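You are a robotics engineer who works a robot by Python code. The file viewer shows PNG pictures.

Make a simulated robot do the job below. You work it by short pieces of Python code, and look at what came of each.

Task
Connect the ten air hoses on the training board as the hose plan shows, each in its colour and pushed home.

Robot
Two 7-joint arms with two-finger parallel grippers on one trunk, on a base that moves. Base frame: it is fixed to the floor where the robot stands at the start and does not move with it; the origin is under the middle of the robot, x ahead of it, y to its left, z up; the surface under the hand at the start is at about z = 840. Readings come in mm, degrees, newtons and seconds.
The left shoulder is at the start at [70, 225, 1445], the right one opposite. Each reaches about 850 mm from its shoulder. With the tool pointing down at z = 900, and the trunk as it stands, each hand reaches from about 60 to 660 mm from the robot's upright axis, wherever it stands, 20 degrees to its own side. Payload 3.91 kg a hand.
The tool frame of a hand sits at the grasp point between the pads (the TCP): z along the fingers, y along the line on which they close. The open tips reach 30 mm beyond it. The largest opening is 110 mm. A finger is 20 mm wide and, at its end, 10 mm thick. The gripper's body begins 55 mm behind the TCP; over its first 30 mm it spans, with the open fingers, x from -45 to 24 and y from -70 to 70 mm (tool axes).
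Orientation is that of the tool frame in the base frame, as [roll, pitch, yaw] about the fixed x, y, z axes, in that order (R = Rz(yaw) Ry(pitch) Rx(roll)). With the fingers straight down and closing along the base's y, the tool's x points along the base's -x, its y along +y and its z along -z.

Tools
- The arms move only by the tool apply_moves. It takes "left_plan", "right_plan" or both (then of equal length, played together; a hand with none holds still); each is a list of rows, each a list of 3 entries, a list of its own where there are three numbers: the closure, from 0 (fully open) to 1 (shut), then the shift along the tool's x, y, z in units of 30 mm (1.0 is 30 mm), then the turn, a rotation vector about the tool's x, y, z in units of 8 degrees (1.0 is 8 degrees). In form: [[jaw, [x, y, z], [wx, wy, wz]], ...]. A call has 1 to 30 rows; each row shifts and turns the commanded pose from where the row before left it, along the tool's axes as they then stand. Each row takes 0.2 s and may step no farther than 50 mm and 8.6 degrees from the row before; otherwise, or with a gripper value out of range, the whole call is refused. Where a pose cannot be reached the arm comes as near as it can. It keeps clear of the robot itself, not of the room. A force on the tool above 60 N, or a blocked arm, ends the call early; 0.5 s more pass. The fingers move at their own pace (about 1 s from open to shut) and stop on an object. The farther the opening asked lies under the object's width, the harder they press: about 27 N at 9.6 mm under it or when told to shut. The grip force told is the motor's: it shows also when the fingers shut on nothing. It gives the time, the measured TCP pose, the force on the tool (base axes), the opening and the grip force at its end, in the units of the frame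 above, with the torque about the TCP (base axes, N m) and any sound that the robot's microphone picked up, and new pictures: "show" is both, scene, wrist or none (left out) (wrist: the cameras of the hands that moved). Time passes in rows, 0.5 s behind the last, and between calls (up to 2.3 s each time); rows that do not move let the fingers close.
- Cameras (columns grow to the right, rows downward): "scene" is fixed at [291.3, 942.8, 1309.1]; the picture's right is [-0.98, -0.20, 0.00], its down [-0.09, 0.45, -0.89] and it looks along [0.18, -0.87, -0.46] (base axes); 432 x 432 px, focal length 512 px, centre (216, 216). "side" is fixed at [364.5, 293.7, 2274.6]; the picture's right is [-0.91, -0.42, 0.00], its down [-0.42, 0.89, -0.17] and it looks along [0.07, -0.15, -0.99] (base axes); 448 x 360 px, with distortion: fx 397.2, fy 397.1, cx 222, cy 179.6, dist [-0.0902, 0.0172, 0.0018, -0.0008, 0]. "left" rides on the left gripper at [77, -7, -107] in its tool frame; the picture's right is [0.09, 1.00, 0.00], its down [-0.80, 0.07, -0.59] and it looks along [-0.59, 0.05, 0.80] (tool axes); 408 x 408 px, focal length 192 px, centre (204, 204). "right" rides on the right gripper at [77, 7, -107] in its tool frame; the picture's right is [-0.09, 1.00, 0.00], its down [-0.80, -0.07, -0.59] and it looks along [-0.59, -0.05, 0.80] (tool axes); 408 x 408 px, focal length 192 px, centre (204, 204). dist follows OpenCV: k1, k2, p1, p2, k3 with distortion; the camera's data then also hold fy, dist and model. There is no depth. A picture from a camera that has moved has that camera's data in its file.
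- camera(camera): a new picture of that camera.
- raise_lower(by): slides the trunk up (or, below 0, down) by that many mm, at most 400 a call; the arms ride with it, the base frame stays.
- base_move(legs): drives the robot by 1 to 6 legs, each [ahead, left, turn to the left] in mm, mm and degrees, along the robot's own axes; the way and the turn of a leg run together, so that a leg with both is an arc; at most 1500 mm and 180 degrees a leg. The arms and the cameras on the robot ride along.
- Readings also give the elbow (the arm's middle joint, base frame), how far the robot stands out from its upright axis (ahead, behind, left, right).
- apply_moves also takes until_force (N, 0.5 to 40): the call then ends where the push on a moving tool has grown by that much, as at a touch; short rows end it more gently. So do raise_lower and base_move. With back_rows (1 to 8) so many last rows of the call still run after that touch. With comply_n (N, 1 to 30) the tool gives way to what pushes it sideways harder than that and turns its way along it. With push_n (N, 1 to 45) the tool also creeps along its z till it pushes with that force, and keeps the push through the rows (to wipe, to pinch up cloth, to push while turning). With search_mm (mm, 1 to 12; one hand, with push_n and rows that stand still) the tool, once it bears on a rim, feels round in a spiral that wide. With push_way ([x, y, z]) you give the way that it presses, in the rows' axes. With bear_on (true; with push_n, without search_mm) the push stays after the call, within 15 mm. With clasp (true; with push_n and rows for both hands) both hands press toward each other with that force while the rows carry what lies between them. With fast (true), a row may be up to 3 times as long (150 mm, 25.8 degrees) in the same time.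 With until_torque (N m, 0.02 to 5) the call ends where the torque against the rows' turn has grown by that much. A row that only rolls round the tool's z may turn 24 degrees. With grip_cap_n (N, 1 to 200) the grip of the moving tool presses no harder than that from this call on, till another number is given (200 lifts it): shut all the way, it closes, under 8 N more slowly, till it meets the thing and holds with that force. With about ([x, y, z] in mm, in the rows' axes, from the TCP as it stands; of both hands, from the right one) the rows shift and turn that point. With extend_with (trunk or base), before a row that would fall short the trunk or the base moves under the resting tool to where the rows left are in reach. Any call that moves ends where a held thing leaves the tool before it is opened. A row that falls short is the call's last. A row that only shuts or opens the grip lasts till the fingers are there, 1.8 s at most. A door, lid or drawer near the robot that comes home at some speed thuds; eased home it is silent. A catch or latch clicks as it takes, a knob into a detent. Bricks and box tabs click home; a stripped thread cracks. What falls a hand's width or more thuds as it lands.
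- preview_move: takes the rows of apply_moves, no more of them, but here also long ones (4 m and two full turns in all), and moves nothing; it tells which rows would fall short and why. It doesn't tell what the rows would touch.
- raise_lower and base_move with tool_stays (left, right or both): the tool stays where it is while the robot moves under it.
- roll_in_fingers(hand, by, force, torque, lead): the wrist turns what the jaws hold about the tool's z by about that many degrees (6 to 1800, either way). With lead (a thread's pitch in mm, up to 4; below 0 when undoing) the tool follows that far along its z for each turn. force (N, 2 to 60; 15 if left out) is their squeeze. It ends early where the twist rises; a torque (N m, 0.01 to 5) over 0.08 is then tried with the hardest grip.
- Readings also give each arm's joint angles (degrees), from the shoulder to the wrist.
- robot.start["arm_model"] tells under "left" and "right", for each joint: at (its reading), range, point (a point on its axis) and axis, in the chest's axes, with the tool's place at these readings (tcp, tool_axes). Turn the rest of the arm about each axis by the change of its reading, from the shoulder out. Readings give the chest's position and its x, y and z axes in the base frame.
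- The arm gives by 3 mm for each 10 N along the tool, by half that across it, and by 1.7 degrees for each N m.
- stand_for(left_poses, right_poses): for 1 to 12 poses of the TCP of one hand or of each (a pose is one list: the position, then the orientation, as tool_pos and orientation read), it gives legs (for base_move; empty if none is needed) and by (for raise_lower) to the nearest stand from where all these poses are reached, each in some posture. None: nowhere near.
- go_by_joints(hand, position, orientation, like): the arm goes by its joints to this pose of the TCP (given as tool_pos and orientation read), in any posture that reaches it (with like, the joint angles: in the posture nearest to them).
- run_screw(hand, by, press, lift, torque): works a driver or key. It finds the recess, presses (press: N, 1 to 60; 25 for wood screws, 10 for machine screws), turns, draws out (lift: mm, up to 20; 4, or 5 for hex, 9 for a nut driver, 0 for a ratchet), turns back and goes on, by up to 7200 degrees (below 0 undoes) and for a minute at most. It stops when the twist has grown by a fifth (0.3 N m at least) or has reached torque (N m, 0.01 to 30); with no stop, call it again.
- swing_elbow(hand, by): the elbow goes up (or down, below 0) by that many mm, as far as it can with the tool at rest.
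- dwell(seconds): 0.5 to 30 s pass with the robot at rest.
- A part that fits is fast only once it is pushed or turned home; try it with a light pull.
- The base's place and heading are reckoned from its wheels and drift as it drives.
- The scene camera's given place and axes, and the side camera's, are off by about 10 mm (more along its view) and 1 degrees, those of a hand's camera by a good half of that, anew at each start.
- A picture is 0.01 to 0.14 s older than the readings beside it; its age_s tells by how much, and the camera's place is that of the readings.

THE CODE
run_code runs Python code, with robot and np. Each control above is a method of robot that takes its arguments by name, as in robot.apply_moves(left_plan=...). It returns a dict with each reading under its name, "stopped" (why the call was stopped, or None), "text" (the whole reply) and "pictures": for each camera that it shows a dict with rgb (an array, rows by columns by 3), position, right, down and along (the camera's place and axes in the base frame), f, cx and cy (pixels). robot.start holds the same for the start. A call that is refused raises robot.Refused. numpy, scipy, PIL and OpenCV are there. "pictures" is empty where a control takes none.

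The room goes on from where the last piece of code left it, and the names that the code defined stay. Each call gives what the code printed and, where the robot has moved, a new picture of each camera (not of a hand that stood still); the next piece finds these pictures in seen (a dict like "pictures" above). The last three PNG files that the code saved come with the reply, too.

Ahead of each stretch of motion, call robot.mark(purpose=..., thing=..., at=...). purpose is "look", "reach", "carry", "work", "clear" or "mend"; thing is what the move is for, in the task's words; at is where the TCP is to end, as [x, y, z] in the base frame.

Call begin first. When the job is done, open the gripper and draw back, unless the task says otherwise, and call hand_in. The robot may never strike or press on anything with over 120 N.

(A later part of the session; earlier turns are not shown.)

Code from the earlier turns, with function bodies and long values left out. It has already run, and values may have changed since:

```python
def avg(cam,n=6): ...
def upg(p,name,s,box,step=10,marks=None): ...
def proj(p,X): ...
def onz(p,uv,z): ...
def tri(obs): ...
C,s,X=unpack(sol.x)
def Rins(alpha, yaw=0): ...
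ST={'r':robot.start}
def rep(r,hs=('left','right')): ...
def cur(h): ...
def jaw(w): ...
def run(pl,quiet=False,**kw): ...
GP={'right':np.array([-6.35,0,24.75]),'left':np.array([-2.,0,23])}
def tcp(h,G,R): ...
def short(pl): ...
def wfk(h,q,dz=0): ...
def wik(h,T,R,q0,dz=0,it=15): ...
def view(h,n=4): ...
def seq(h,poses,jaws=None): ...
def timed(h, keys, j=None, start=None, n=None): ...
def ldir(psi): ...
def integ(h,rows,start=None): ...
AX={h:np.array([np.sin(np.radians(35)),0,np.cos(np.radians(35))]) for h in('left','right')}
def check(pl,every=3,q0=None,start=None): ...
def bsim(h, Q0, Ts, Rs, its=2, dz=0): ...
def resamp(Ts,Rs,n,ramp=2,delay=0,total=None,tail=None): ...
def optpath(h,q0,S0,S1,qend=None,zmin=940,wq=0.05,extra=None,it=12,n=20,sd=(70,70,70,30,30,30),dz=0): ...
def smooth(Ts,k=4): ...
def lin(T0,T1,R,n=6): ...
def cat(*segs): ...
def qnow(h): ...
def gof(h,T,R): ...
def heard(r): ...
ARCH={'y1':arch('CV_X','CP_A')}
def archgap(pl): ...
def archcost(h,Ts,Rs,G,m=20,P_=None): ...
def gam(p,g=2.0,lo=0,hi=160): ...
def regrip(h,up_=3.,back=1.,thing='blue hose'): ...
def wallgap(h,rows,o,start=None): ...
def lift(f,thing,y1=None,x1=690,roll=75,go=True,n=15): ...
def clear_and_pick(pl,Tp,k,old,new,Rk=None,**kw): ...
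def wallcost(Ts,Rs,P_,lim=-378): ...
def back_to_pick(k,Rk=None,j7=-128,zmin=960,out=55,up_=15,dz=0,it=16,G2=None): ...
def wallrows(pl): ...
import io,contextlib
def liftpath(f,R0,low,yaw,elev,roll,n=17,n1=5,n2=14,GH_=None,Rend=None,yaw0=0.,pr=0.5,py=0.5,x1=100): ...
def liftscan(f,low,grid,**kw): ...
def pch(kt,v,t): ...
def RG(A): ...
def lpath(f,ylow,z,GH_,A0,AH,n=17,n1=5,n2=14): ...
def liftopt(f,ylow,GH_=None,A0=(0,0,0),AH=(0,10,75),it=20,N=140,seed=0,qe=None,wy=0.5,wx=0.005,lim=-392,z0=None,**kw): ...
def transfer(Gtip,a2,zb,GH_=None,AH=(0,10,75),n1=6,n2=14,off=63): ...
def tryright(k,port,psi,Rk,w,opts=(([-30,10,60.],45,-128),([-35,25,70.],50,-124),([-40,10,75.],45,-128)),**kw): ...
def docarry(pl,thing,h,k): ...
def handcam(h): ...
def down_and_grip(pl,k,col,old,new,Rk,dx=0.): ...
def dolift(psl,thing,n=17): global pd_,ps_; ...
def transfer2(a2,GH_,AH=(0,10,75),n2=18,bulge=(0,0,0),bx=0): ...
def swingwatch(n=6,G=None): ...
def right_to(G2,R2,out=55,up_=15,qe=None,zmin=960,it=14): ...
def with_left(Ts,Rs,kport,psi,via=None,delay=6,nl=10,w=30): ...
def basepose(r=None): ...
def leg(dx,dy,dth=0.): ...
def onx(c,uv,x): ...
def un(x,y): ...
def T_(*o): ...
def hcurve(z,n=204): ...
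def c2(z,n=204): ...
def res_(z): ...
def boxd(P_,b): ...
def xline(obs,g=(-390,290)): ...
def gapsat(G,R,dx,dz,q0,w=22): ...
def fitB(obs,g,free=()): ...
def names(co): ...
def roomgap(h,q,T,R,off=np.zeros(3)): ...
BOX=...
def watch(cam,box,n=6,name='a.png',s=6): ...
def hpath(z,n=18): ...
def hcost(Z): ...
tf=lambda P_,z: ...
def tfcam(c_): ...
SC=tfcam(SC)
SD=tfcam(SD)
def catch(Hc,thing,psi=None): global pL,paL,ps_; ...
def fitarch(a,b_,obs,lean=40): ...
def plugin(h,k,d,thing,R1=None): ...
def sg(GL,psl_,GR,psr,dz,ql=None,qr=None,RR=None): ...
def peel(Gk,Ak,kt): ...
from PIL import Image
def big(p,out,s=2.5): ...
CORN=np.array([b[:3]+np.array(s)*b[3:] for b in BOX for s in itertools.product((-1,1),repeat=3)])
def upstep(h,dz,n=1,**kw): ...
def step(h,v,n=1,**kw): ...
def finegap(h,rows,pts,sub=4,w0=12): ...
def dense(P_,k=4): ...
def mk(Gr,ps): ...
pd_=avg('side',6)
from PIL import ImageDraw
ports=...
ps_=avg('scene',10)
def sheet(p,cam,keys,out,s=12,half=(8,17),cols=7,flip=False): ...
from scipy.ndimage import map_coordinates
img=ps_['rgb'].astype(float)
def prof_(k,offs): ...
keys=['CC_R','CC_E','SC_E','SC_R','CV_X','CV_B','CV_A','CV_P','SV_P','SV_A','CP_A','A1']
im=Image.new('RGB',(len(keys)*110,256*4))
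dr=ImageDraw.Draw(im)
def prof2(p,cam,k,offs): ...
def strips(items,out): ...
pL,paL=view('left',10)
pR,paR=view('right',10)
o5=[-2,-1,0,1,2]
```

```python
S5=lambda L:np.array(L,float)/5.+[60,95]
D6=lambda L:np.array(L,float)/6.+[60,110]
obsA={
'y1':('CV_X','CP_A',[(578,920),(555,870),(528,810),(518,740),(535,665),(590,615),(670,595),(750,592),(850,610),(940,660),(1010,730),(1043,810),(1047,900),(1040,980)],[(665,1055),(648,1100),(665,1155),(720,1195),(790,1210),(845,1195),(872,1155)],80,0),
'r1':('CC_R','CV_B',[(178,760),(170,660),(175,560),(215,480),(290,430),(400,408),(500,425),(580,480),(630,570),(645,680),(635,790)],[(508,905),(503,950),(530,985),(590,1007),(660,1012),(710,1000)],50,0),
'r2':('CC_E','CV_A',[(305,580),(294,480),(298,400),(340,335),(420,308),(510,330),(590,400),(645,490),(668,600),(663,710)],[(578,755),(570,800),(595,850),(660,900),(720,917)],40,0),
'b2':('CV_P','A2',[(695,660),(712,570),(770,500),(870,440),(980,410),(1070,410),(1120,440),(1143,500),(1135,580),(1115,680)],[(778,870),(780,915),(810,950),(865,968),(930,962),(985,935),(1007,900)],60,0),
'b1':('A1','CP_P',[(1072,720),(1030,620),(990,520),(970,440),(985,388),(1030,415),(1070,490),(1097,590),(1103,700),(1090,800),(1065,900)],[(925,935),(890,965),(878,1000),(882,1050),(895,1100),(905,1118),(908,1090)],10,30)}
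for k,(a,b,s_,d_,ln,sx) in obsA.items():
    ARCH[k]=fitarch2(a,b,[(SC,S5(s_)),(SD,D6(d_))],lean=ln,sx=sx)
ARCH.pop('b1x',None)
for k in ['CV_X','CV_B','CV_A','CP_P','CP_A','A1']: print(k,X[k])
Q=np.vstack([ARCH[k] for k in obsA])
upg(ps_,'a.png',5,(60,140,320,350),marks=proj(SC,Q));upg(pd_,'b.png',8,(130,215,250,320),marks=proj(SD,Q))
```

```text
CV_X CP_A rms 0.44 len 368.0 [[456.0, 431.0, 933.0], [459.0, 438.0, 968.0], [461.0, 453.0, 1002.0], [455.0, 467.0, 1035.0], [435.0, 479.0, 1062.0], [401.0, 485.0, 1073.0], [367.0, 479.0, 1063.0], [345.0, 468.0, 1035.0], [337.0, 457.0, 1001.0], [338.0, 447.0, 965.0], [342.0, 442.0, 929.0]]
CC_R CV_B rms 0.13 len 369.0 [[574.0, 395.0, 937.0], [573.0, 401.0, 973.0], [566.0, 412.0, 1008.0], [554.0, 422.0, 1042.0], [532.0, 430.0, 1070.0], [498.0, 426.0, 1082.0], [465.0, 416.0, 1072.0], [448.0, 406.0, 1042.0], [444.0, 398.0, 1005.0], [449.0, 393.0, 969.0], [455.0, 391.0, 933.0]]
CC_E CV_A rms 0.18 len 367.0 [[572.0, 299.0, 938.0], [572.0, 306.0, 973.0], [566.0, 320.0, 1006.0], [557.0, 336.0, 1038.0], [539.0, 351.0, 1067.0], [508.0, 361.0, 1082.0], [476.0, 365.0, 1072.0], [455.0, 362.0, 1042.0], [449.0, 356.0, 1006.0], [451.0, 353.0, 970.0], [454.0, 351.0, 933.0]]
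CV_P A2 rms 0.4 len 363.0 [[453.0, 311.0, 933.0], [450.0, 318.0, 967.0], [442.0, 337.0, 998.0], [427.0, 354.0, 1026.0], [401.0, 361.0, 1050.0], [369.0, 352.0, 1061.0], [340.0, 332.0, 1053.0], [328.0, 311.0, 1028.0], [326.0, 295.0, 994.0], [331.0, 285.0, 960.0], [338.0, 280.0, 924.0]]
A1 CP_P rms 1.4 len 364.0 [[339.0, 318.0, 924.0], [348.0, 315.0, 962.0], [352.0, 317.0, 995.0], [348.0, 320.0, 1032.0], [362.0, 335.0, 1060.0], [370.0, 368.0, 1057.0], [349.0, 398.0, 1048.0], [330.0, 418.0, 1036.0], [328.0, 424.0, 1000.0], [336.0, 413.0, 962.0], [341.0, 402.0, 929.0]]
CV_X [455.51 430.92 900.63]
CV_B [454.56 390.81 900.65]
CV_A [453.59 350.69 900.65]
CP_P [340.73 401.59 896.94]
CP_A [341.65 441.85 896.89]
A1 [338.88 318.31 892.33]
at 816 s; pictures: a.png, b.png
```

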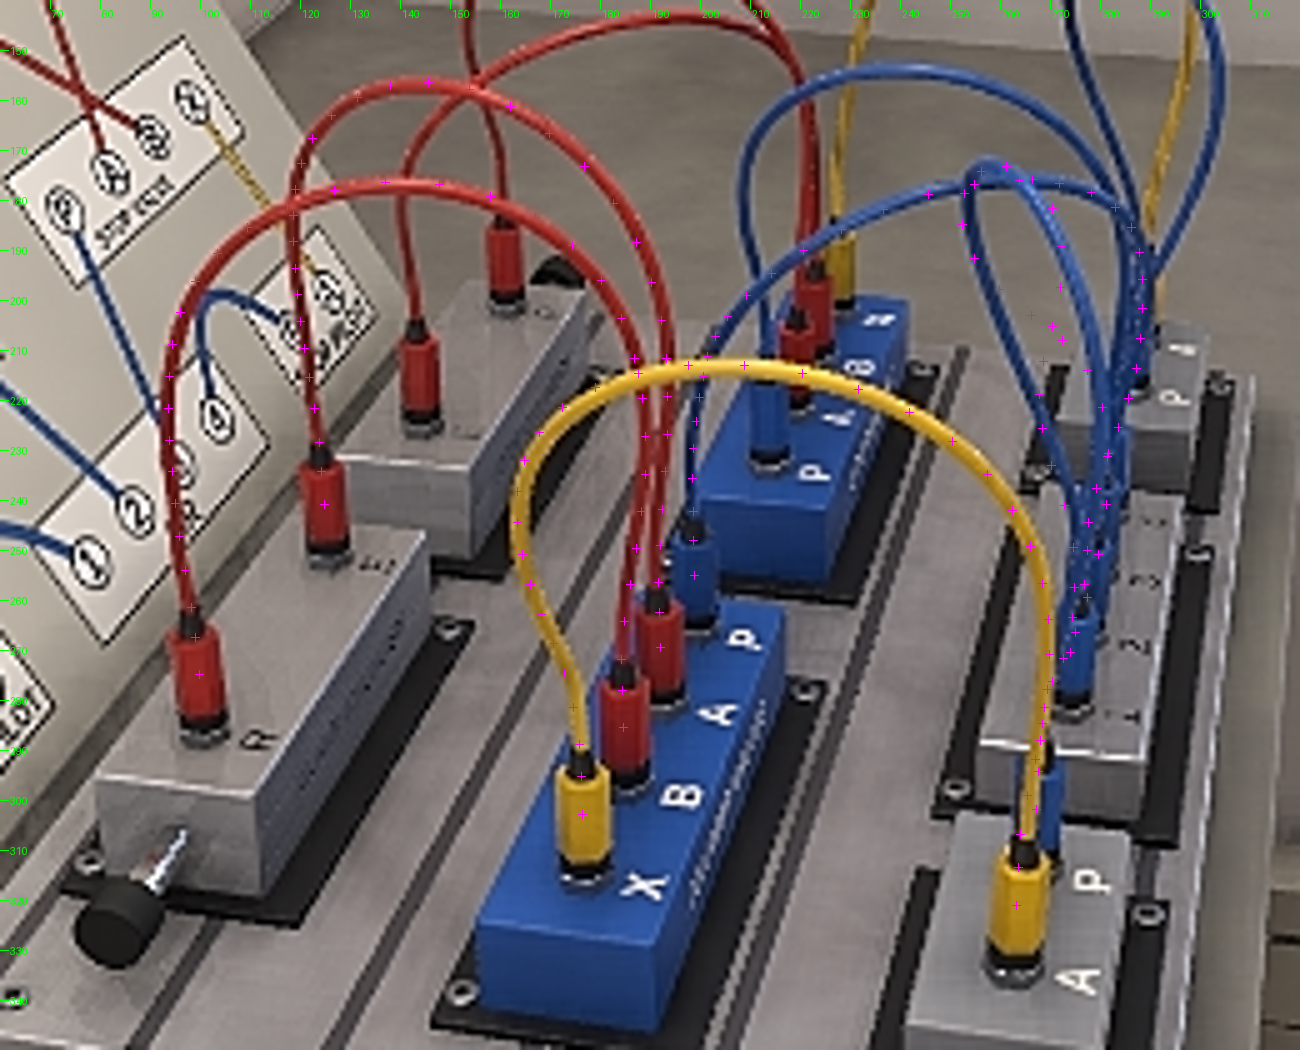

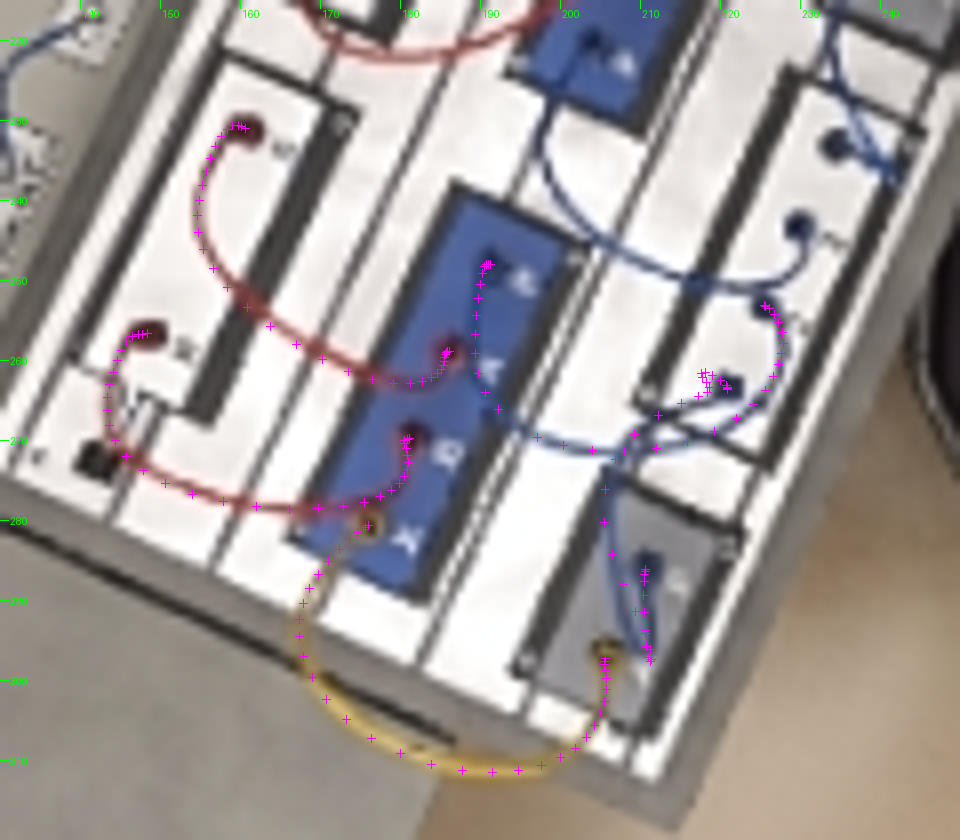

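```python
a,b,s_,d_,_,_=obsA['b1'];cands=[]
for ln,sx in [(40,20),(60,10),(30,40),(50,30)]:
    buf=io.StringIO()
    with contextlib.redirect_stdout(buf): P_=fitarch2(a,b,[(SC,S5(s_)),(SD,D6(d_))],lean=ln,sx=sx)
    rms=float(buf.getvalue().split('rms')[1].split()[0]);cands.append((rms,P_,buf.getvalue()))
cands.sort(key=lambda c:c[0]);ARCH['b1']=cands[0][1];print(cands[0][2])
def handboxes(w): return np.vstack([[0,w/2+5,15,10,5,15],[0,-w/2-5,15,10,5,15],[0,w/2+7,-27,11,8,28],[0,-w/2-7,-27,11,8,28],BOX[2:]])
def hgap(T,R,pts,w=20,rad=2.2):
    Bx=handboxes(w);q=(pts-T)@R;d=np.abs(q[:,None]-Bx[:,:3])-Bx[:,3:];sd=np.linalg.norm(np.clip(d,0,None),axis=-1)+np.minimum(d.max(-1),0);return sd.min()-rad
DA={k:dense(v[2:-2]) for k,v in ARCH.items()}
plugs={k:np.array([X[k]+[0,0,z] for z in(-4,4,12,20,25)]) for k in ports}
print(GP['left'],AX['left'])
def poseat(k,tilt,psi,up=15.):
    R=Rins(tilt,psi);G=X[k]+[0,0,up];return G-R@GP['left'],R
for k,own in(('CV_B','r1'),('CP_P','b1')):
    res=[]
    for tilt in (25,35,45,55,65,75):
        for psi in range(-130,41,10):
            T,R=poseat(k,tilt,psi)
            g={n:hgap(T,R,v[v[:,2]>X[k][2]+50] if n==own else v) for n,v in DA.items()}
            gp=min(hgap(T,R,v,rad=7) for n,v in plugs.items() if n!=k)
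            low=(T+CORN@R.T)[16:,2].min()
            n_=min(g,key=g.get);res.append((min(g[n_],gp),tilt,psi,n_,round(g[n_]),round(gp),round(low)))
    res.sort(reverse=True);print(k);[print('  ',r_) for r_ in res[:12]]
```

```text
A1 CP_P rms 0.43 len 369.0 [[339.0, 318.0, 924.0], [343.0, 320.0, 960.0], [355.0, 329.0, 995.0], [366.0, 339.0, 1029.0], [369.0, 356.0, 1062.0], [358.0, 384.0, 1080.0], [339.0, 411.0, 1067.0], [330.0, 424.0, 1034.0], [329.0, 423.0, 997.0], [334.0, 411.0, 963.0], [341.0, 402.0, 929.0]]

[-5.8  0.  26.8] [0.57 0.   0.82]
CV_B
   (np.float64(1.0517125954059985), 75, -90, 'y1', 6, 1, 846)
   (np.float64(1.0517125954059985), 65, -90, 'y1', 1, 1, 873)
   (np.float64(-4.031952381322839), 75, -100, 'y1', 1, -4, 846)
   (np.float64(-4.031952381322871), 65, -100, 'y1', 1, -4, 873)
   (np.float64(-5.899713957578836), 75, -80, 'y1', -1, -6, 846)
   (np.float64(-5.899713957578857), 65, -80, 'y1', -2, -6, 873)
   (np.float64(-6.941240307301932), 65, -130, 'y1', -2, -7, 873)
   (np.float64(-6.941240307301946), 45, -130, 'y1', -4, -7, 930)
   (np.float64(-6.941240307301957), 75, -130, 'y1', 1, -7, 846)
   (np.float64(-6.941240307301957), 55, -130, 'y1', -4, -7, 902)
   (np.float64(-8.063487227648476), 55, 10, 'b1', -8, 12, 902)
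   (np.float64(-8.947624049350349), 65, -40, 'y1', -9, -3, 873)
CP_P
   (np.float64(15.166115747981639), 75, 30, 'y1', 24, 15, 843)
   (np.float64(14.86772692976837), 65, 30, 'b2', 23, 15, 870)
   (np.float64(14.719653596699821), 55, 30, 'b2', 17, 15, 898)
   (np.float64(14.42186130081635), 75, 40, 'b2', 14, 16, 843)
   (np.float64(13.480705800501003), 75, 20, 'y1', 22, 13, 843)
   (np.float64(13.31202299602808), 65, 20, 'y1', 23, 13, 870)
   (np.float64(13.267396081523316), 75, 0, 'y1', 22, 13, 843)
   (np.float64(13.267396081523316), 65, 0, 'y1', 21, 13, 870)
   (np.float64(13.267396081523316), 55, 0, 'y1', 20, 13, 898)
   (np.float64(13.267396081523316), 45, 0, 'b1', 17, 13, 927)
   (np.float64(13.263125382182032), 55, 20, 'b1', 23, 13, 898)
   (np.float64(13.239349842486583), 45, 20, 'b1', 18, 13, 927)
at 816 s; pictures: none, as the robot has not moved
```

```python
def Tgrip(k,tilt,psi,zc,hc=0.):
    # lower front corner of the pads at zc over the mouth, hc beyond the plug's axis
    R=Rins(tilt,psi);return X[k]+[0,0,zc]+ldir(psi)*hc-R@np.array([10,0,30.]),R
print(Rins(35,0)@np.array([10,0,30.]),Rins(35,0)@np.array([-10,0,30.]),Rins(35,0)@GP['left'],ldir(0))
for tilt,psi in [(35,10),(40,10),(45,10),(40,20),(45,20),(40,0)]:
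    T,R=Tgrip('CP_P',tilt,psi,6,-8)
    print('CP_P',tilt,psi,{n:round(hgap(T,R,v[v[:,2]>X['CP_P'][2]+50] if n=='b1' else v)) for n,v in DA.items() if n in('b1','b2','y1')},round(min(hgap(T,R,v,rad=7) for n,v in plugs.items() if n!='CP_P')))
def pen(T,R,pts,d,w=20):
    # how far the points would have to give way along d
    for s_ in range(0,60):
        if hgap(T,R,pts+d*s_,w)>0: return s_
    return 99
for tilt in (55,60,65,70):
    for zc in (13,16):
        T,R=Tgrip('CV_B',tilt,-91.4,zc,0)
        y1=DA['y1'];q,e=wik('left',T,R,[0,40,-60,80,0,-90,60])
        print('CV_B',tilt,zc,'y1 gap',round(hgap(T,R,y1),1),'give',pen(T,R,y1,np.array([0,-1.,0])),'r1',round(hgap(T,R,DA['r1'][DA['r1'][:,2]>950])),'low',(T+CORN@R.T)[16:,2].min().round(),'edge over yellow sleeve',round(zc+33.5*np.tan(np.radians(90-tilt))-25.4,1),T.round(),q.round(),np.round(e,1))
```

```text
[  9.02   0.   -30.31] [ 25.4    0.   -18.84] [ 20.12   0.   -18.63] [1. 0. 0.]
CP_P 35 10 {'y1': 19, 'b1': 3, 'b2': 26} 13
CP_P 40 10 {'y1': 19, 'b1': 12, 'b2': 30} 13
CP_P 45 10 {'y1': 20, 'b1': 14, 'b2': 34} 13
CP_P 40 20 {'y1': 20, 'b1': 12, 'b2': 20} 12
CP_P 45 20 {'y1': 20, 'b1': 15, 'b2': 22} 12
CP_P 40 0 {'y1': 17, 'b1': 8, 'b2': 41} 13
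CV_B 55 13 y1 gap -12.7 give 28 r1 10 low 914.0 edge over yellow sleeve 11.1 [455. 410. 939.] [  63.    8. -119.   15.  -50.   76.    3.] 0.0
CV_B 55 16 y1 gap -13.0 give 29 r1 9 low 917.0 edge over yellow sleeve 14.1 [455. 410. 942.] [  63.    9. -118.   16.  -52.   75.    2.] 0.0
CV_B 60 13 y1 gap -11.5 give 18 r1 12 low 901.0 edge over yellow sleeve 6.9 [455. 412. 937.] [  60.    7. -123.   10.  -36.   85.   15.] 0.0
CV_B 60 16 y1 gap -12.4 give 20 r1 10 low 904.0 edge over yellow sleeve 9.9 [455. 412. 940.] [  60.    7. -123.   11.  -38.   85.   13.] 0.0
CV_B 65 13 y1 gap -5.1 give 8 r1 13 low 887.0 edge over yellow sleeve 3.2 [455. 414. 935.] [  55.    8. -122.    7.   -0.   91.   45.] 0.6
CV_B 65 16 y1 gap -6.0 give 10 r1 11 low 890.0 edge over yellow sleeve 6.2 [455. 414. 938.] [  56.    8. -122.    7.  -11.   91.   36.] 0.0
CV_B 70 13 y1 gap 1.2 give 0 r1 14 low 874.0 edge over yellow sleeve -0.2 [455. 416. 933.] [  56.   14. -119.   17.    0.   89.   45.] 17.2
CV_B 70 16 y1 gap 0.2 give 0 r1 12 low 877.0 edge over yellow sleeve 2.8 [455. 416. 936.] [  56.   14. -119.   17.    0.   89.   45.] 15.3
at 816 s; pictures: none, as the robot has not moved
```

```python
TB,RB=Tgrip('CV_B',66,-91.4,15,0);TC,RC=Tgrip('CP_P',42,12,6,-7)
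print(TB,TC,gof('left',TC,RC)-X['CP_P'])
print([ (j['range']) for j in robot.start['arm_model']['left']['joints']] if 'joints' in robot.start['arm_model']['left'] else robot.start['arm_model']['left'])
for dz in (0,60,100,140):
    for seed in ([55,8,-100,40,-10,85,36],[20,30,-60,50,20,85,20]):
        q,e=wik('left',TB+[0,0,dz],RB,seed);print('B',dz,q.round(),np.round(e,1))
    q,e=wik('left',TC+[0,0,dz],RC,qnow('left'));print('C',dz,q.round(),np.round(e,1))
T,R=cur('right');print((T+CORN@R.T).min(0).round(),(T+CORN@R.T).max(0).round())
```

```text
[455.13 414.14 936.99] [321.52 397.5  931.93] [ 2.54  0.54 18.95]
{'at': [39.04, -6.74, 12.11, 64.96, -46.24, -107.83, 39.48], 'range': [[-66.0, 170.0], [-23.0, 147.0], [-147.0, 147.0], [2.0, 144.0], [-84.0, 84.0], [-115.0, 115.0], [-172.0, 172.0]], 'point': [[65.6, 155.0, 0.4], [65.6, 225.0, 0.4], [122.1, 214.5, -68.9], [269.4, 194.0, -218.5], [549.6, 229.7, -175.6], [604.6, 184.3, -152.4], [604.9, 184.3, -207.4]], 'axis': [[0.0, -1.0, 0.0], [0.7748, 0.0, 0.6322], [-0.6278, 0.1175, 0.7695], [0.09, -0.971, 0.2216], [-0.2415, 0.1946, 0.9507], [-0.6357, -0.772, -0.0035], [-0.0054, -0.0001, 1.0]], 'slides': [False, False, False, False, False, False, False], 'tcp': [605.6, 184.3, -342.4], 'tool_axes': [[-1.0, -0.0002, -0.0054], [-0.0002, 1.0, 0.0001], [0.0054, 0.0001, -1.0]]}
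B 0 [  55.    9. -121.    7.   -0.   91.   45.] 2.1
B 0 [  55.    9. -121.    7.   -0.   91.   45.] 2.1
C 0 [  77.   37. -147.  112.   16.  -58.  112.] 0.0
B 60 [  70.   25. -121.   42.  -16.   78.   36.] 0.0
B 60 [  70.   25. -121.   42.  -17.   78.   35.] 0.0
C 60 [  88.   42. -147.  123.    5.  -60.  119.] 0.0
B 100 [  76.   30. -120.   52.  -19.   75.   36.] 0.0
B 100 [  76.   30. -119.   51.  -22.   75.   34.] 0.0
C 100 [  93.   48. -142.  129.   -7.  -60.  124.] 0.0
B 140 [  81.   34. -119.   59.  -23.   73.   37.] 0.0
B 140 [  81.   34. -117.   58.  -28.   73.   32.] 0.0
C 140 [  70.   64. -109.  135.  -22.  -62.  114.] 0.0
[ 361. -233. 1013.] [ 534.  -56. 1232.]
at 816 s; pictures: none, as the robot has not moved
```

```python
TCp=TC-RC[:,2]*36
robot.mark(purpose='reach',thing='blue hose',at=list(TCp))
r=robot.raise_lower(by=-75);ST['r']=r;rep(r,['left','right'])
T,R=cur('left');G0=gof('left',T,R);print(G0,gof('left',TCp,RC))
Rm=Rins(39,8)
rows=timed('left',[(4,tcp('left',np.array([268,320,945.]),Rm),Rm),(7,TCp+[-12,-10,4],RC),(9,TCp,RC)],j=jaw(26))['left_plan']
pl={'left_plan':rows};o=check(pl);print(short(pl),[round(np.linalg.norm(r_[1])*30) for r_ in rows])
ws=[110,110,90,65,45,30,26,26,26]
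ps=integ('left',rows)
for (T_,R_),w in zip(ps,ws):
    g={n:hgap(T_,R_,v,w) for n,v in DA.items()};n_=min(g,key=g.get)
    print(gof('left',T_,R_).round(),n_,round(g[n_]),'plugs',round(min(hgap(T_,R_,v,w,rad=7) for v in plugs.values())),'low',(T_+CORN@R_.T)[:,2].min().round())
```

```text
t 817.0 stopped None chest [-5.2, 125.2, 1338.4]
left pos=[223.8, 213.0, 954.4] orient=[179.9, 35.3, -174.9] force=[-0.5, -0.8, -1.1] torque=[0.07, 0.0, 0.01] width=109.9 force=0.0 joint =[44.5, 32.4, -105.5, 132.3, -26.7, -90.9, 118.4] elbow=[112.4, 557.4, 1144.3]
right pos=[489.8, -90.3, 970.6] orient=[179.5, 35.1, -130.2] force=[0.2, -0.8, 0.1] torque=[0.04, 0.01, 0.04] width=109.5 force=0.0 joint =[-27.9, 42.4, 29.7, 114.1, -69.5, -18.8, 46.8] elbow=[120.3, -291.1, 1140.0]
[243.94 214.84 935.88] [319.71 397.12 942.64]
left end q [  87.   54. -143.  133.    9.  -63.  105.] min margin [72. 56.  0.  6. 51. 26. 18.] err 3.2 elbow y min 568 z min 1163 end elbow [  82.  642. 1313.]
(9, 'left hand would fall short: row 6 (row 6: joint 3 at its end (1 is at the shoulder); short by 7.0 mm and 0.0 degrees; another posture of the arm reaches the last pose; with extend_with the robot looks for a place from which the rows are in reach)') [17, 28, 32, 29, 28, 29, 19, 10, 6]
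[247. 232. 938.] b4 79 plugs 77 low 926.0
[253. 260. 941.] b4 67 plugs 67 low 928.0
[260. 292. 943.] b3 62 plugs 63 low 931.0
[268. 320. 945.] b2 52 plugs 58 low 933.0
[280. 346. 946.] b1 47 plugs 49 low 933.0
[296. 371. 946.] b1 41 plugs 44 low 933.0
[308. 387. 947.] b1 26 plugs 33 low 934.0
[315. 394. 945.] b1 18 plugs 26 low 932.0
[320. 397. 943.] b1 16 plugs 23 low 930.0
at 817 s; pictures: scene, right, left, side
```

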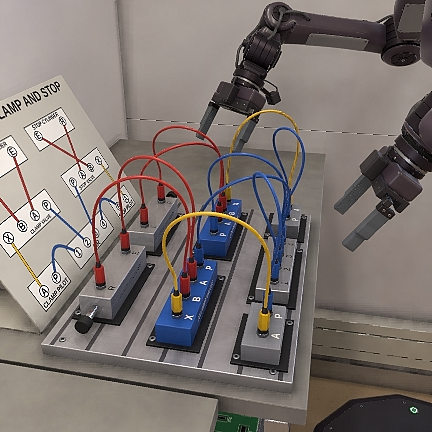

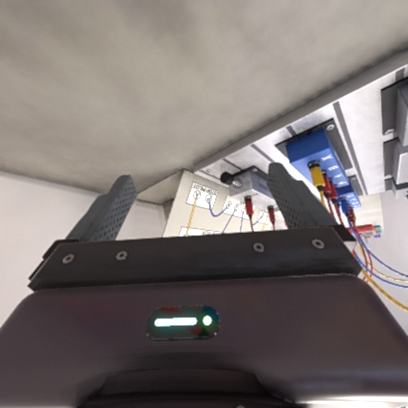

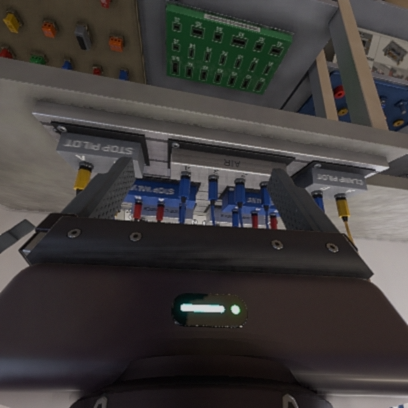

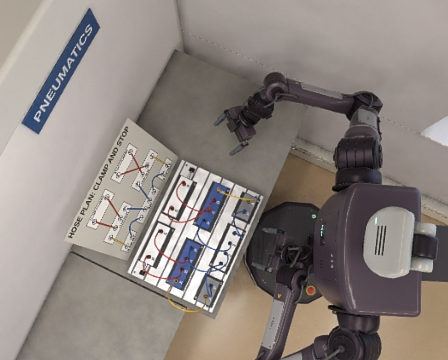

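```python
def toC(tilt,psi,mid=(272,320,945),tm=37,pm=15):
    TC,RC=Tgrip('CP_P',tilt,psi,6,-7);TCp=TC-RC[:,2]*34;Rm=Rins(tm,pm)
    rows=timed('left',[(4,tcp('left',np.array(mid,float),Rm),Rm),(7,TCp+[-10,-12,4],RC),(9,TCp,RC),(12,TC,RC),(14,TC-[0,0,10],RC)],j=jaw(26))['left_plan']
    return rows,TC,RC
for tilt,psi,tm,pm in [(40,22,37,15),(38,25,35,18),(42,30,37,20),(38,15,33,12),(45,35,38,22),(36,20,30,15)]:
    rows,TC_,RC_=toC(tilt,psi,tm=tm,pm=pm);print(tilt,psi);o=check({'left_plan':rows});pv=short({'left_plan':rows});print('   ',pv[1][:110])
    ps=integ('left',rows)[:12];ws=[110,110,90,65,45,30,26,26,26,26,22,22]
    print('    gaps',[round(min(hgap(T_,R_,v[v[:,2]>950] if n=='b1' else v,w) for n,v in DA.items())) for (T_,R_),w in zip(ps,ws)],'plugs',round(min(hgap(T_,R_,v,w,rad=7) for (T_,R_),w in zip(ps,ws) for n,v in plugs.items() if n!='CP_P')))
```

```text
40 22
left end q [  68.   51. -118.  123.  -16.  -68.  124.] min margin [102.  58.  29.   7.  56.  25.  45.] err 0.0 elbow y min 567 z min 1156 end elbow [  86.  629. 1255.]
    every row is in reach
    gaps [77, 61, 54, 43, 39, 35, 21, 17, 15, 13, 12, 13] plugs 11
38 25
left end q [ 42.  55. -91. 123. -11. -71. 105.] min margin [99. 58. 43.  7. 58. 24. 54.] err 0.0 elbow y min 566 z min 1153 end elbow [  26.  622. 1199.]
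    every row is in reach
    gaps [77, 60, 52, 41, 37, 30, 13, 9, 10, 9, 11, 9] plugs 11
42 30
left end q [  58.   49. -108.  122.  -18.  -77.  127.] min margin [111.  58.  39.   8.  58.  24.  45.] err 0.0 elbow y min 565 z min 1154 end elbow [  79.  620. 1223.]
    every row is in reach
    gaps [76, 59, 50, 40, 36, 31, 13, 7, 7, 6, 10, 8] plugs 12
38 15
left end q [  55.   59. -105.  124.   -8.  -61.  101.] min margin [99. 59. 42.  6. 58. 26. 55.] err 0.0 elbow y min 569 z min 1154 end elbow [  34.  637. 1236.]
    every row is in reach
    gaps [77, 63, 56, 45, 41, 37, 22, 16, 14, 12, 10, 9] plugs 11
45 35
left end q [  57.   46. -108.  120.  -20.  -83.  134.] min margin [111.  58.  39.   9.  58.  23.  38.] err 0.0 elbow y min 564 z min 1153 end elbow [  91.  610. 1213.]
    every row is in reach
    gaps [76, 58, 49, 38, 35, 30, 11, 3, 2, 2, 7, 6] plugs 13
36 20
left end q [ 20.  56. -68. 124.  -6. -67.  84.] min margin [79. 60. 45.  7. 58. 25. 57.] err 0.0 elbow y min 568 z min 1145 end elbow [ -27.  606. 1168.]
    every row is in reach
    gaps [76, 62, 54, 43, 39, 30, 17, 14, 13, 11, 9, 8] plugs 11
at 817 s; pictures: scene, side
```

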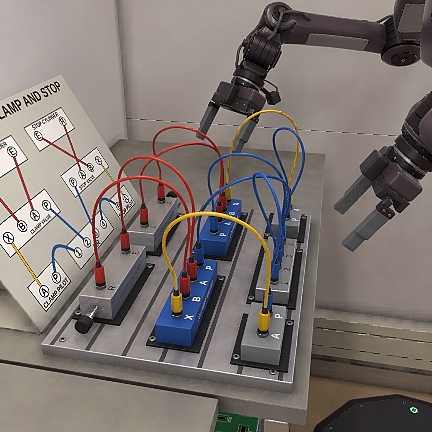

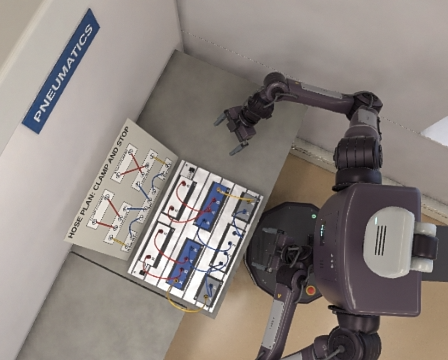

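```python
rows,TC,RC=toC(40,22,tm=37,pm=15)
r=run({'left_plan':rows[:9]})
p,pa=view('left',5)
Q=np.array([X[k]+[0,0,z] for k in('CP_P','CP_A') for z in (-5,0,25.4,32)])
upg(p,'b.png',8,(165,125,285,225),marks=proj(pa,Q));print(proj(pa,Q).round(1))
```

```text
t 820.0 stopped None chest [-5.8, 125.2, 1338.5]
left pos=[305.5, 385.4, 955.6] orient=[-179.9, 40.1, -158.1] force=[-0.7, -1.4, 0.7] torque=[0.01, -0.01, 0.01] width=25.9 force=0.1 joint =[63.6, 55.0, -108.4, 130.7, -28.9, -72.3, 130.2] elbow=[62.9, 635.1, 1251.4]
  | left joints allow a turn about the tool's z of: [360.0, -200.0]
[[205.3 143.1]
 [205.1 147.7]
 [203.6 172.4]
 [203.2 179.1]
 [239.2 153.9]
 [239.2 158.2]
 [238.8 181. ]
 [238.7 187.2]]
at 820 s; pictures: scene, left, side, b.png
```

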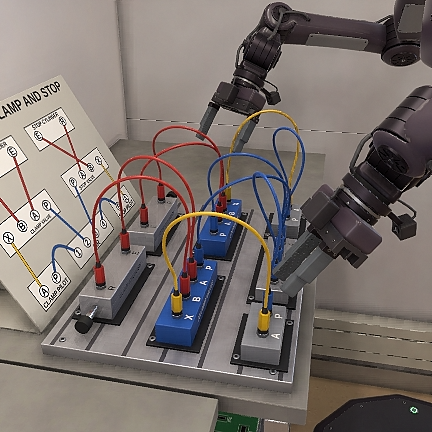

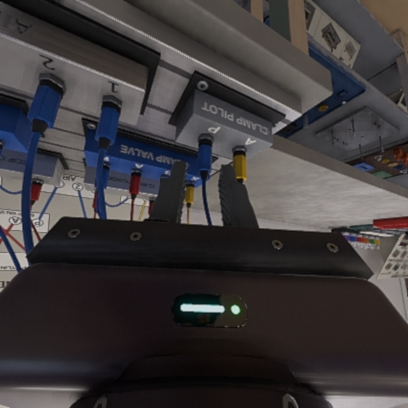

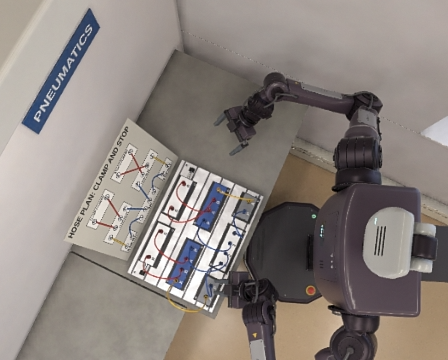

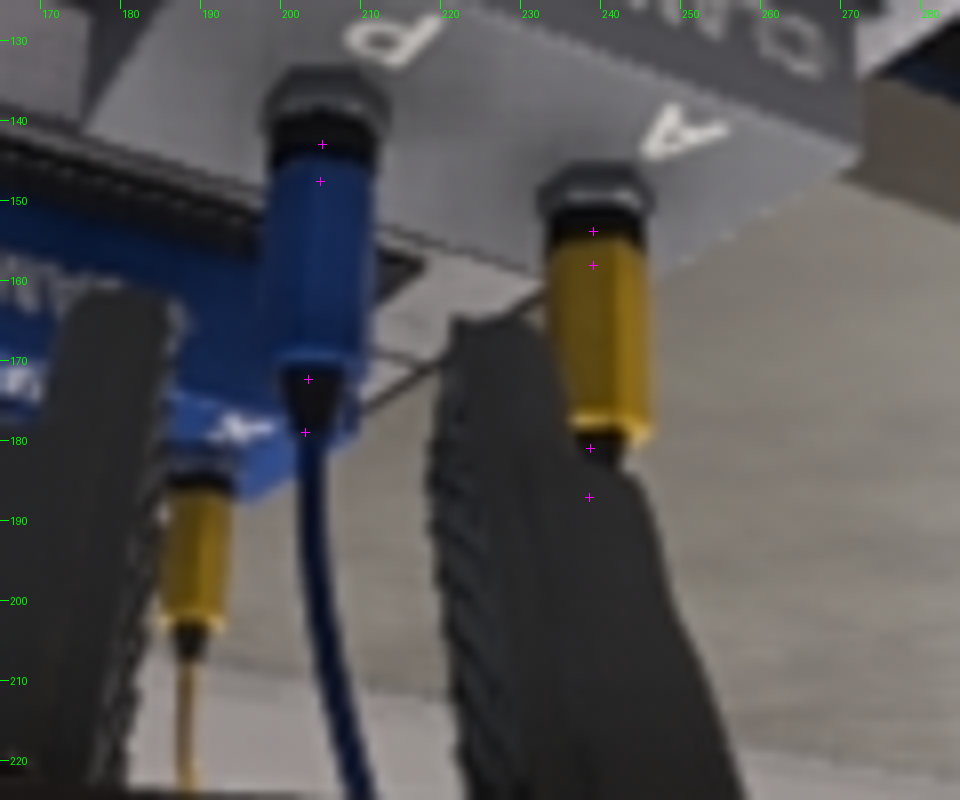

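```python
Tg=TC+RC[:,1]*0.6+[0,0,-0.5]
robot.mark(purpose='reach',thing='blue hose',at=list(Tg))
pl=timed('left',[(4,Tg,RC)],j=jaw(22));pl['left_plan']+=[[1.0,[0,0,0],[0,0,0]]]
r=run(pl,quiet=True);T,R=cur('left');print(T,Tg,r['left_force'],r['left_gripper_width'],heard(r))
p,_=view('left',4);upg(p,'a.png',8,(165,135,285,225))
robot.mark(purpose='work',thing='blue hose',at=list(T-[0,0,2]))
r=run(seq('left',[(T-[0,0,z],R) for z in(3,6,8,10,12,14,16,18,20)]),quiet=True,until_force=28)
print(cur('left')[0],r['left_force'],heard(r),r['stopped'])
p,_=view('left',4);upg(p,'b.png',8,(165,135,285,225))
```

```text
[321.8 394.2 933.3] [323.24 395.17 931.85] [0.2, -0.8, -0.6] 12.2 []
[322.1 394.3 931.1] [-0.7, -0.5, 0.5] [] stopped in row 7 (left hand): the force on the tool changed by as much as was asked; the commanded pose now lies on the row's line, as far along as the tool got
at 824 s; pictures: scene, left, side, a.png, b.png
```

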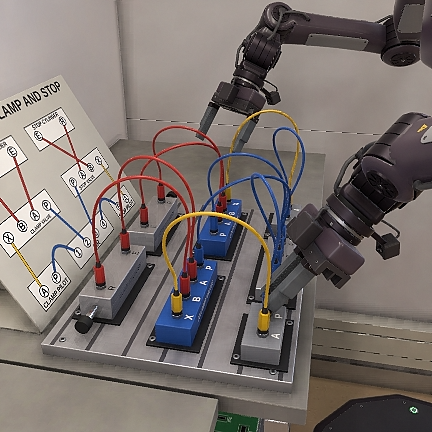

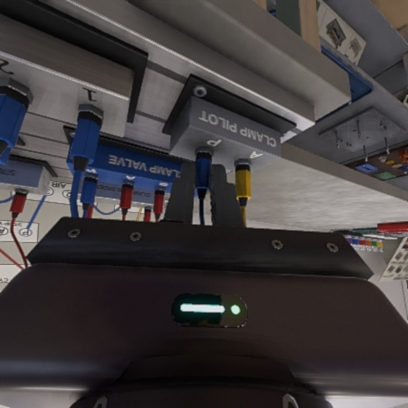

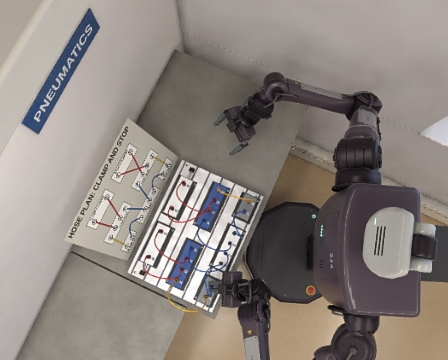

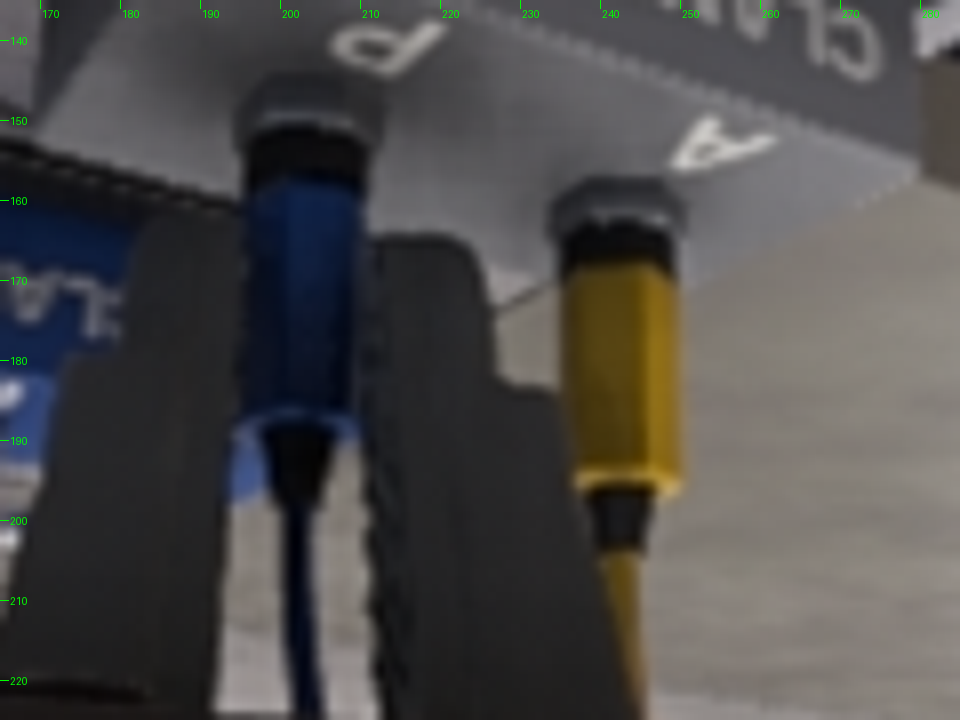

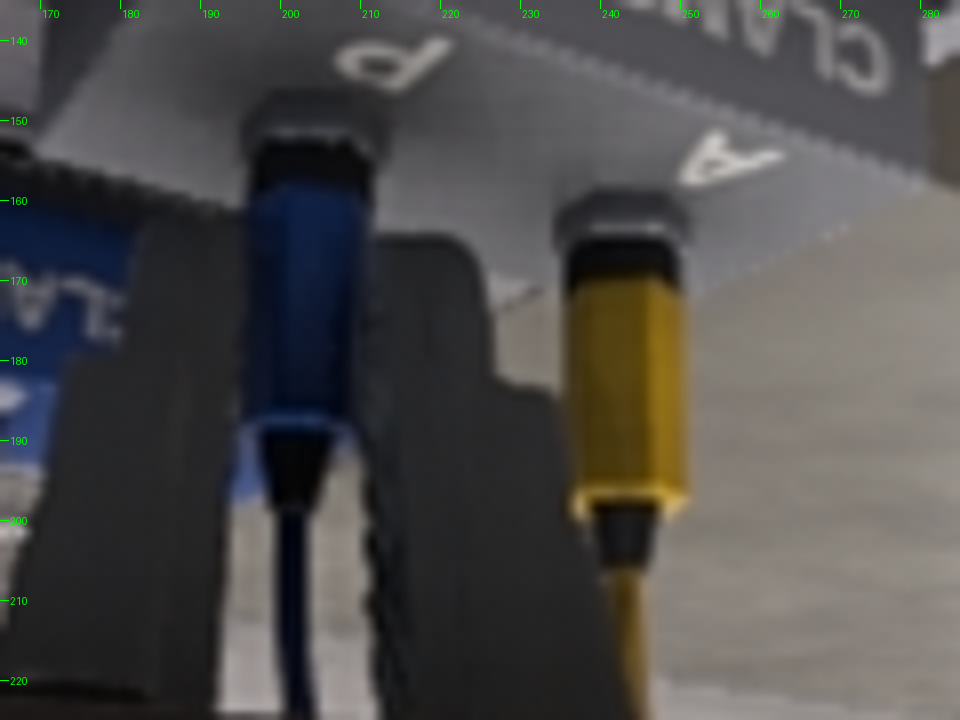

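```python
T,R=cur('left');T1=T-R[:,2]*42+[0,0,4];s1=lin(T,T1,R)
q1=bsim('left',qnow('left'),(s1[0]+wfk('left',qnow('left'))[0]-T)[None],s1[1][None])[0][0,-1]
TB,RB=Tgrip('CV_B',66,-91.4,15,0);TB2=TB-RB[:,2]*100;TB1=TB-RB[:,2]*68
qe,e=wik('left',TB2,RB,[70,30,-115,60,-18,75,36]);print(q1.round(),qe.round(),e)
ex=lambda Ts,Rs,G,Q,P_:1.0*archcost('left',Ts,Rs,G-Rs@AX['left']*25,m=24)+0.3*(np.clip(945-G[...,2],0,None)**2).max(1)
best=None
for it_ in range(2):
    Ts,Rs,b=optpath('left',q1,(gof('left',T1,R),R),(gof('left',TB2,RB),RB),qe,900,wq=0.05,extra=ex,it=18);print('cost',b[0].round(),b[1].round())
    if best is None or b[0]<best[0]: best=(b[0],Ts,Rs)
Ts,Rs=cat(s1,(best[1],best[2]),lin(TB2,TB1,RB));psl=resamp(smooth(Ts),Rs,None,2)
pl={'left_plan':[[jaw(22),[0,0,0],[0,0,0]]]+seq('left',psl,[jaw(22)]*4+[jaw(26)]*(len(psl)-4))['left_plan']}
o=check(pl);print(short(pl))
for (T_,R_),x in zip(integ('left',pl['left_plan']),o['left']):
    g={n:hgap(T_,R_,v,26) for n,v in DA.items()};n_=min(g,key=g.get);c_=T_+CORN@R_.T
    print(gof('left',T_,R_).round(),R_[:,2].round(2),n_,round(g[n_]),'plugs',round(min(hgap(T_,R_,v,26,rad=7) for v in plugs.values())),'low',c_[c_[:,2].argmin()].round(),x[0].round())
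```

```text
[  60.   57. -105.  133.  -28.  -74.  127.] [  75.   27. -126.   33.  -17.   92.   35.] 5.381867961028167e-13
cost 134.0 [-97.  77. -41.  14.  42.  -2.   6. 130.  81.  -8. -15.   7.]
cost 134.0 [-97.  77. -41.  14.  42.  -2.   6. 130.  81.  -8. -15.   7.]
left end q [  76.   29. -124.   41.  -19.   85.   34.] min margin [91. 52. 22. 10. 50. 27. 45.] err 0.0 elbow y min 567 z min 1257 end elbow [ 186.  567. 1262.]
(20, 'every row is in reach')
[342. 402. 915.] [ 0.6   0.24 -0.76] b1 11 plugs 6 low [341. 379. 902.] [  70.   51. -119.  125.  -17.  -69.  126.]
[334. 399. 927.] [ 0.6   0.24 -0.76] b1 11 plugs 7 low [332. 376. 914.] [  68.   53. -116.  128.  -20.  -71.  126.]
[317. 398. 947.] [ 0.6   0.24 -0.77] b1 19 plugs 25 low [315. 375. 934.] [  64.   58. -110.  133.  -26.  -72.  127.]
[310. 412. 946.] [ 0.56  0.18 -0.81] b1 18 plugs 25 low [305. 389. 933.] [  64.   63. -105.  134.  -34.  -64.  123.]
[307. 432. 945.] [ 0.52  0.1  -0.85] b1 22 plugs 27 low [298. 410. 933.] [  69.   70. -108.  134.  -33.  -51.  113.]
[309. 452. 947.] [ 0.5   0.   -0.86] y1 24 plugs 30 low [297. 432. 936.] [  73.   77. -108.  132.  -32.  -37.  102.]
[315. 471. 952.] [ 0.5  -0.11 -0.86] y1 20 plugs 33 low [306. 493. 941.] [  75.   82. -108.  128.  -31.  -23.   93.]
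[325. 487. 959.] [ 0.51 -0.23 -0.83] y1 20 plugs 41 low [319. 509. 946.] [  76.   84. -107.  123.  -30.  -10.   84.]
[336. 500. 967.] [ 0.52 -0.34 -0.79] y1 27 plugs 52 low [334. 522. 952.] [  76.   85. -106.  117.  -29.    2.   77.]
[349. 510. 974.] [ 0.52 -0.44 -0.73] y1 35 plugs 62 low [350. 531. 958.] [  77.   84. -106.  111.  -27.   13.   71.]
[363. 518. 981.] [ 0.52 -0.53 -0.67] y1 43 plugs 71 low [367. 537. 964.] [  76.   81. -106.  104.  -25.   24.   66.]
[377. 522. 987.] [ 0.5  -0.62 -0.6 ] y1 51 plugs 81 low [384. 540. 969.] [  76.   77. -106.   97.  -24.   34.   60.]
[391. 524. 991.] [ 0.47 -0.7  -0.54] y1 58 plugs 89 low [301. 662. 969.] [  76.   72. -106.   89.  -23.   43.   55.]
[406. 523. 994.] [ 0.42 -0.77 -0.48] y1 64 plugs 95 low [334. 670. 962.] [  76.   66. -107.   81.  -23.   52.   50.]
[420. 519. 995.] [ 0.35 -0.83 -0.44] y1 67 plugs 100 low [369. 672. 955.] [  77.   60. -110.   72.  -23.   61.   44.]
[433. 511. 992.] [ 0.26 -0.87 -0.41] y1 55 plugs 94 low [405. 669. 948.] [  78.   51. -113.   63.  -23.   69.   39.]
[445. 499. 986.] [ 0.15 -0.9  -0.4 ] y1 43 plugs 79 low [400. 653. 940.] [  79.   42. -119.   52.  -22.   78.   35.]
[453. 484. 976.] [ 0.02 -0.91 -0.41] y1 32 plugs 60 low [431. 642. 930.] [  77.   32. -124.   40.  -19.   88.   34.]
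[456. 464. 965.] [-0.02 -0.91 -0.41] y1 19 plugs 38 low [440. 623. 920.] [  76.   29. -125.   39.  -19.   88.   34.]
[456. 449. 959.] [-0.02 -0.91 -0.41] y1 11 plugs 24 low [440. 609. 914.] [  76.   29. -124.   41.  -19.   85.   34.]
at 824 s; pictures: scene, side
```

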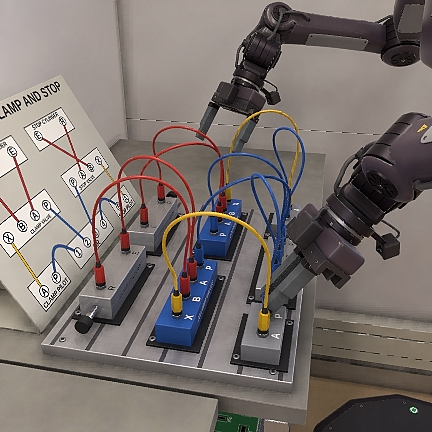

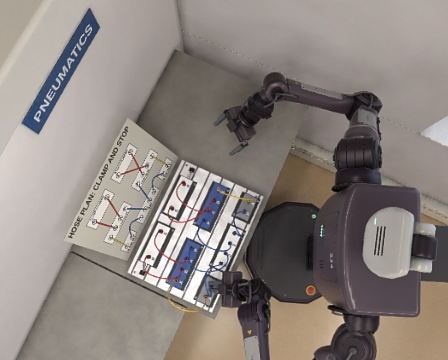

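```python
pd_=avg('side',3)
W_=np.array([x[2][5] for x in o['left']]);print(W_.round()[::3]);E_=np.array([x[2][3] for x in o['left']]);print(E_.round()[::3])
upg(pd_,'a.png',4,(0,200,260,360),marks=proj(SD,np.c_[W_[:,:2],np.full(len(W_),840.)]))
p,pa=view('left',3);upg(p,'b.png',6,(270,150,408,290))
print([onz(SD,uv,840.).round() for uv in [(5,355),(80,355),(160,355)]],onz(pa,(385,228),840.).round())
```

```text
[[ 203.  347. 1076.]
 [ 181.  371. 1119.]
 [ 197.  495. 1136.]
 [ 227.  606. 1129.]
 [ 283.  677. 1105.]
 [ 373.  702. 1078.]
 [ 457.  663. 1050.]]
[[  85.  631. 1260.]
 [  25.  648. 1267.]
 [ -59.  656. 1317.]
 [ -66.  655. 1321.]
 [  -9.  658. 1307.]
 [  95.  634. 1290.]
 [ 187.  567. 1263.]]
[array([911., 921., 840.]), array([665., 808., 840.]), array([408., 693., 840.])] [ 629. 1416.  840.]
at 824 s; pictures: a.png, b.png
```

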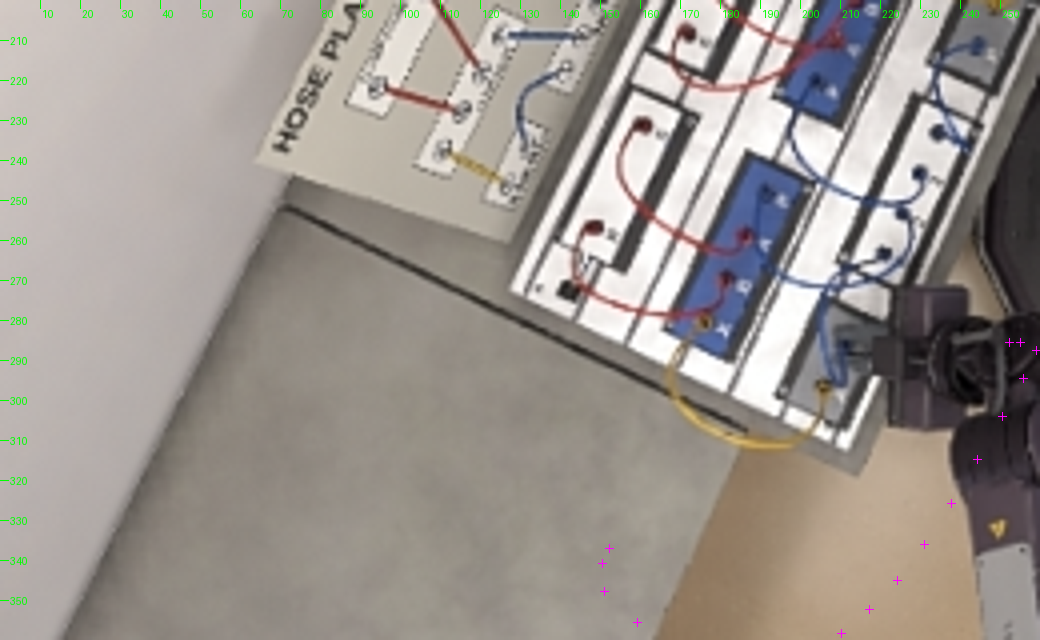

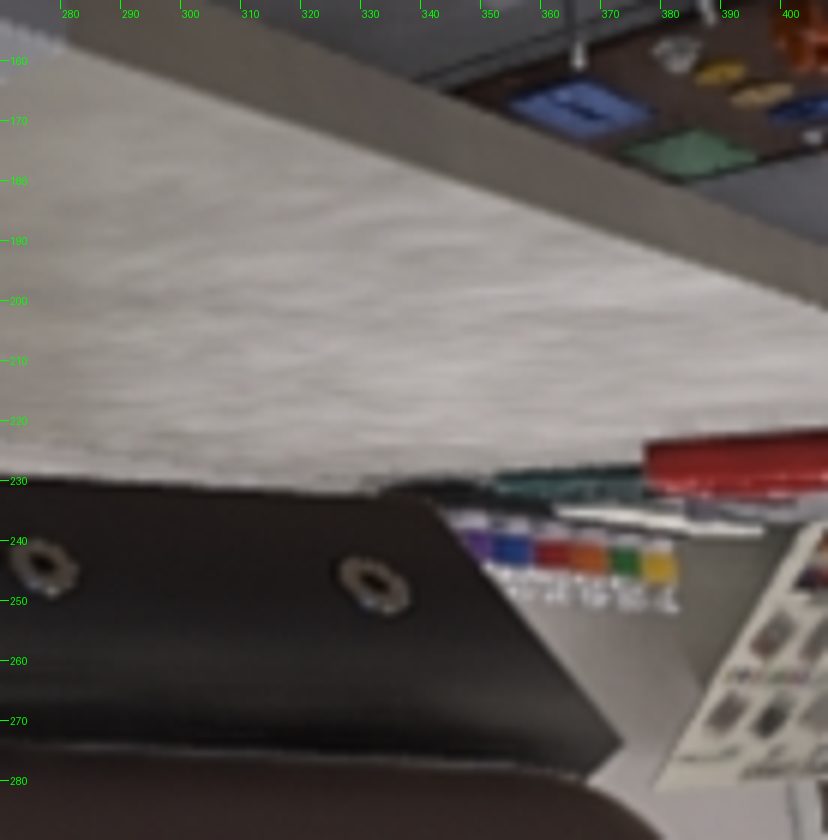

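```python
c_=tri([(SC,(218.3,398.8)),(SD,(186.0,308.5))]);print('corner',c_)
if c_[2]<865:
    robot.mark(purpose='reach',thing='red hose',at=list(TB1))
    r=run(pl)
    p,pa=view('left',5)
    Q=np.array([X[k]+[0,0,z] for k in('CV_X',) for z in (-5,0,25.4,32)])
    upg(p,'b.png',7,(140,120,270,235),marks=proj(pa,Q));print(proj(pa,Q).round(1))
    pd_=avg('side',3);upg(pd_,'a.png',8,(130,240,230,340))
```

```text
corner [386.95 512.24 839.06]
t 829.4 stopped None chest [-3.2, 126.0, 1338.4]
left pos=[456.9, 477.7, 962.8] orient=[-179.3, 66.4, 89.1] force=[0.3, -0.3, -0.3] torque=[0.02, -0.03, -0.03] width=25.7 force=0.0 joint =[75.3, 27.9, -123.7, 39.2, -22.3, 86.4, 30.5] elbow=[189.5, 566.4, 1258.0]
  | left joints allow a turn about the tool's z of: [230.0, -130.0]
[[208.8 107.4]
 [208.3 113.7]
 [205.8 144.6]
 [205.2 152.3]]
at 829 s; pictures: scene, left, side, b.png, a.png
```

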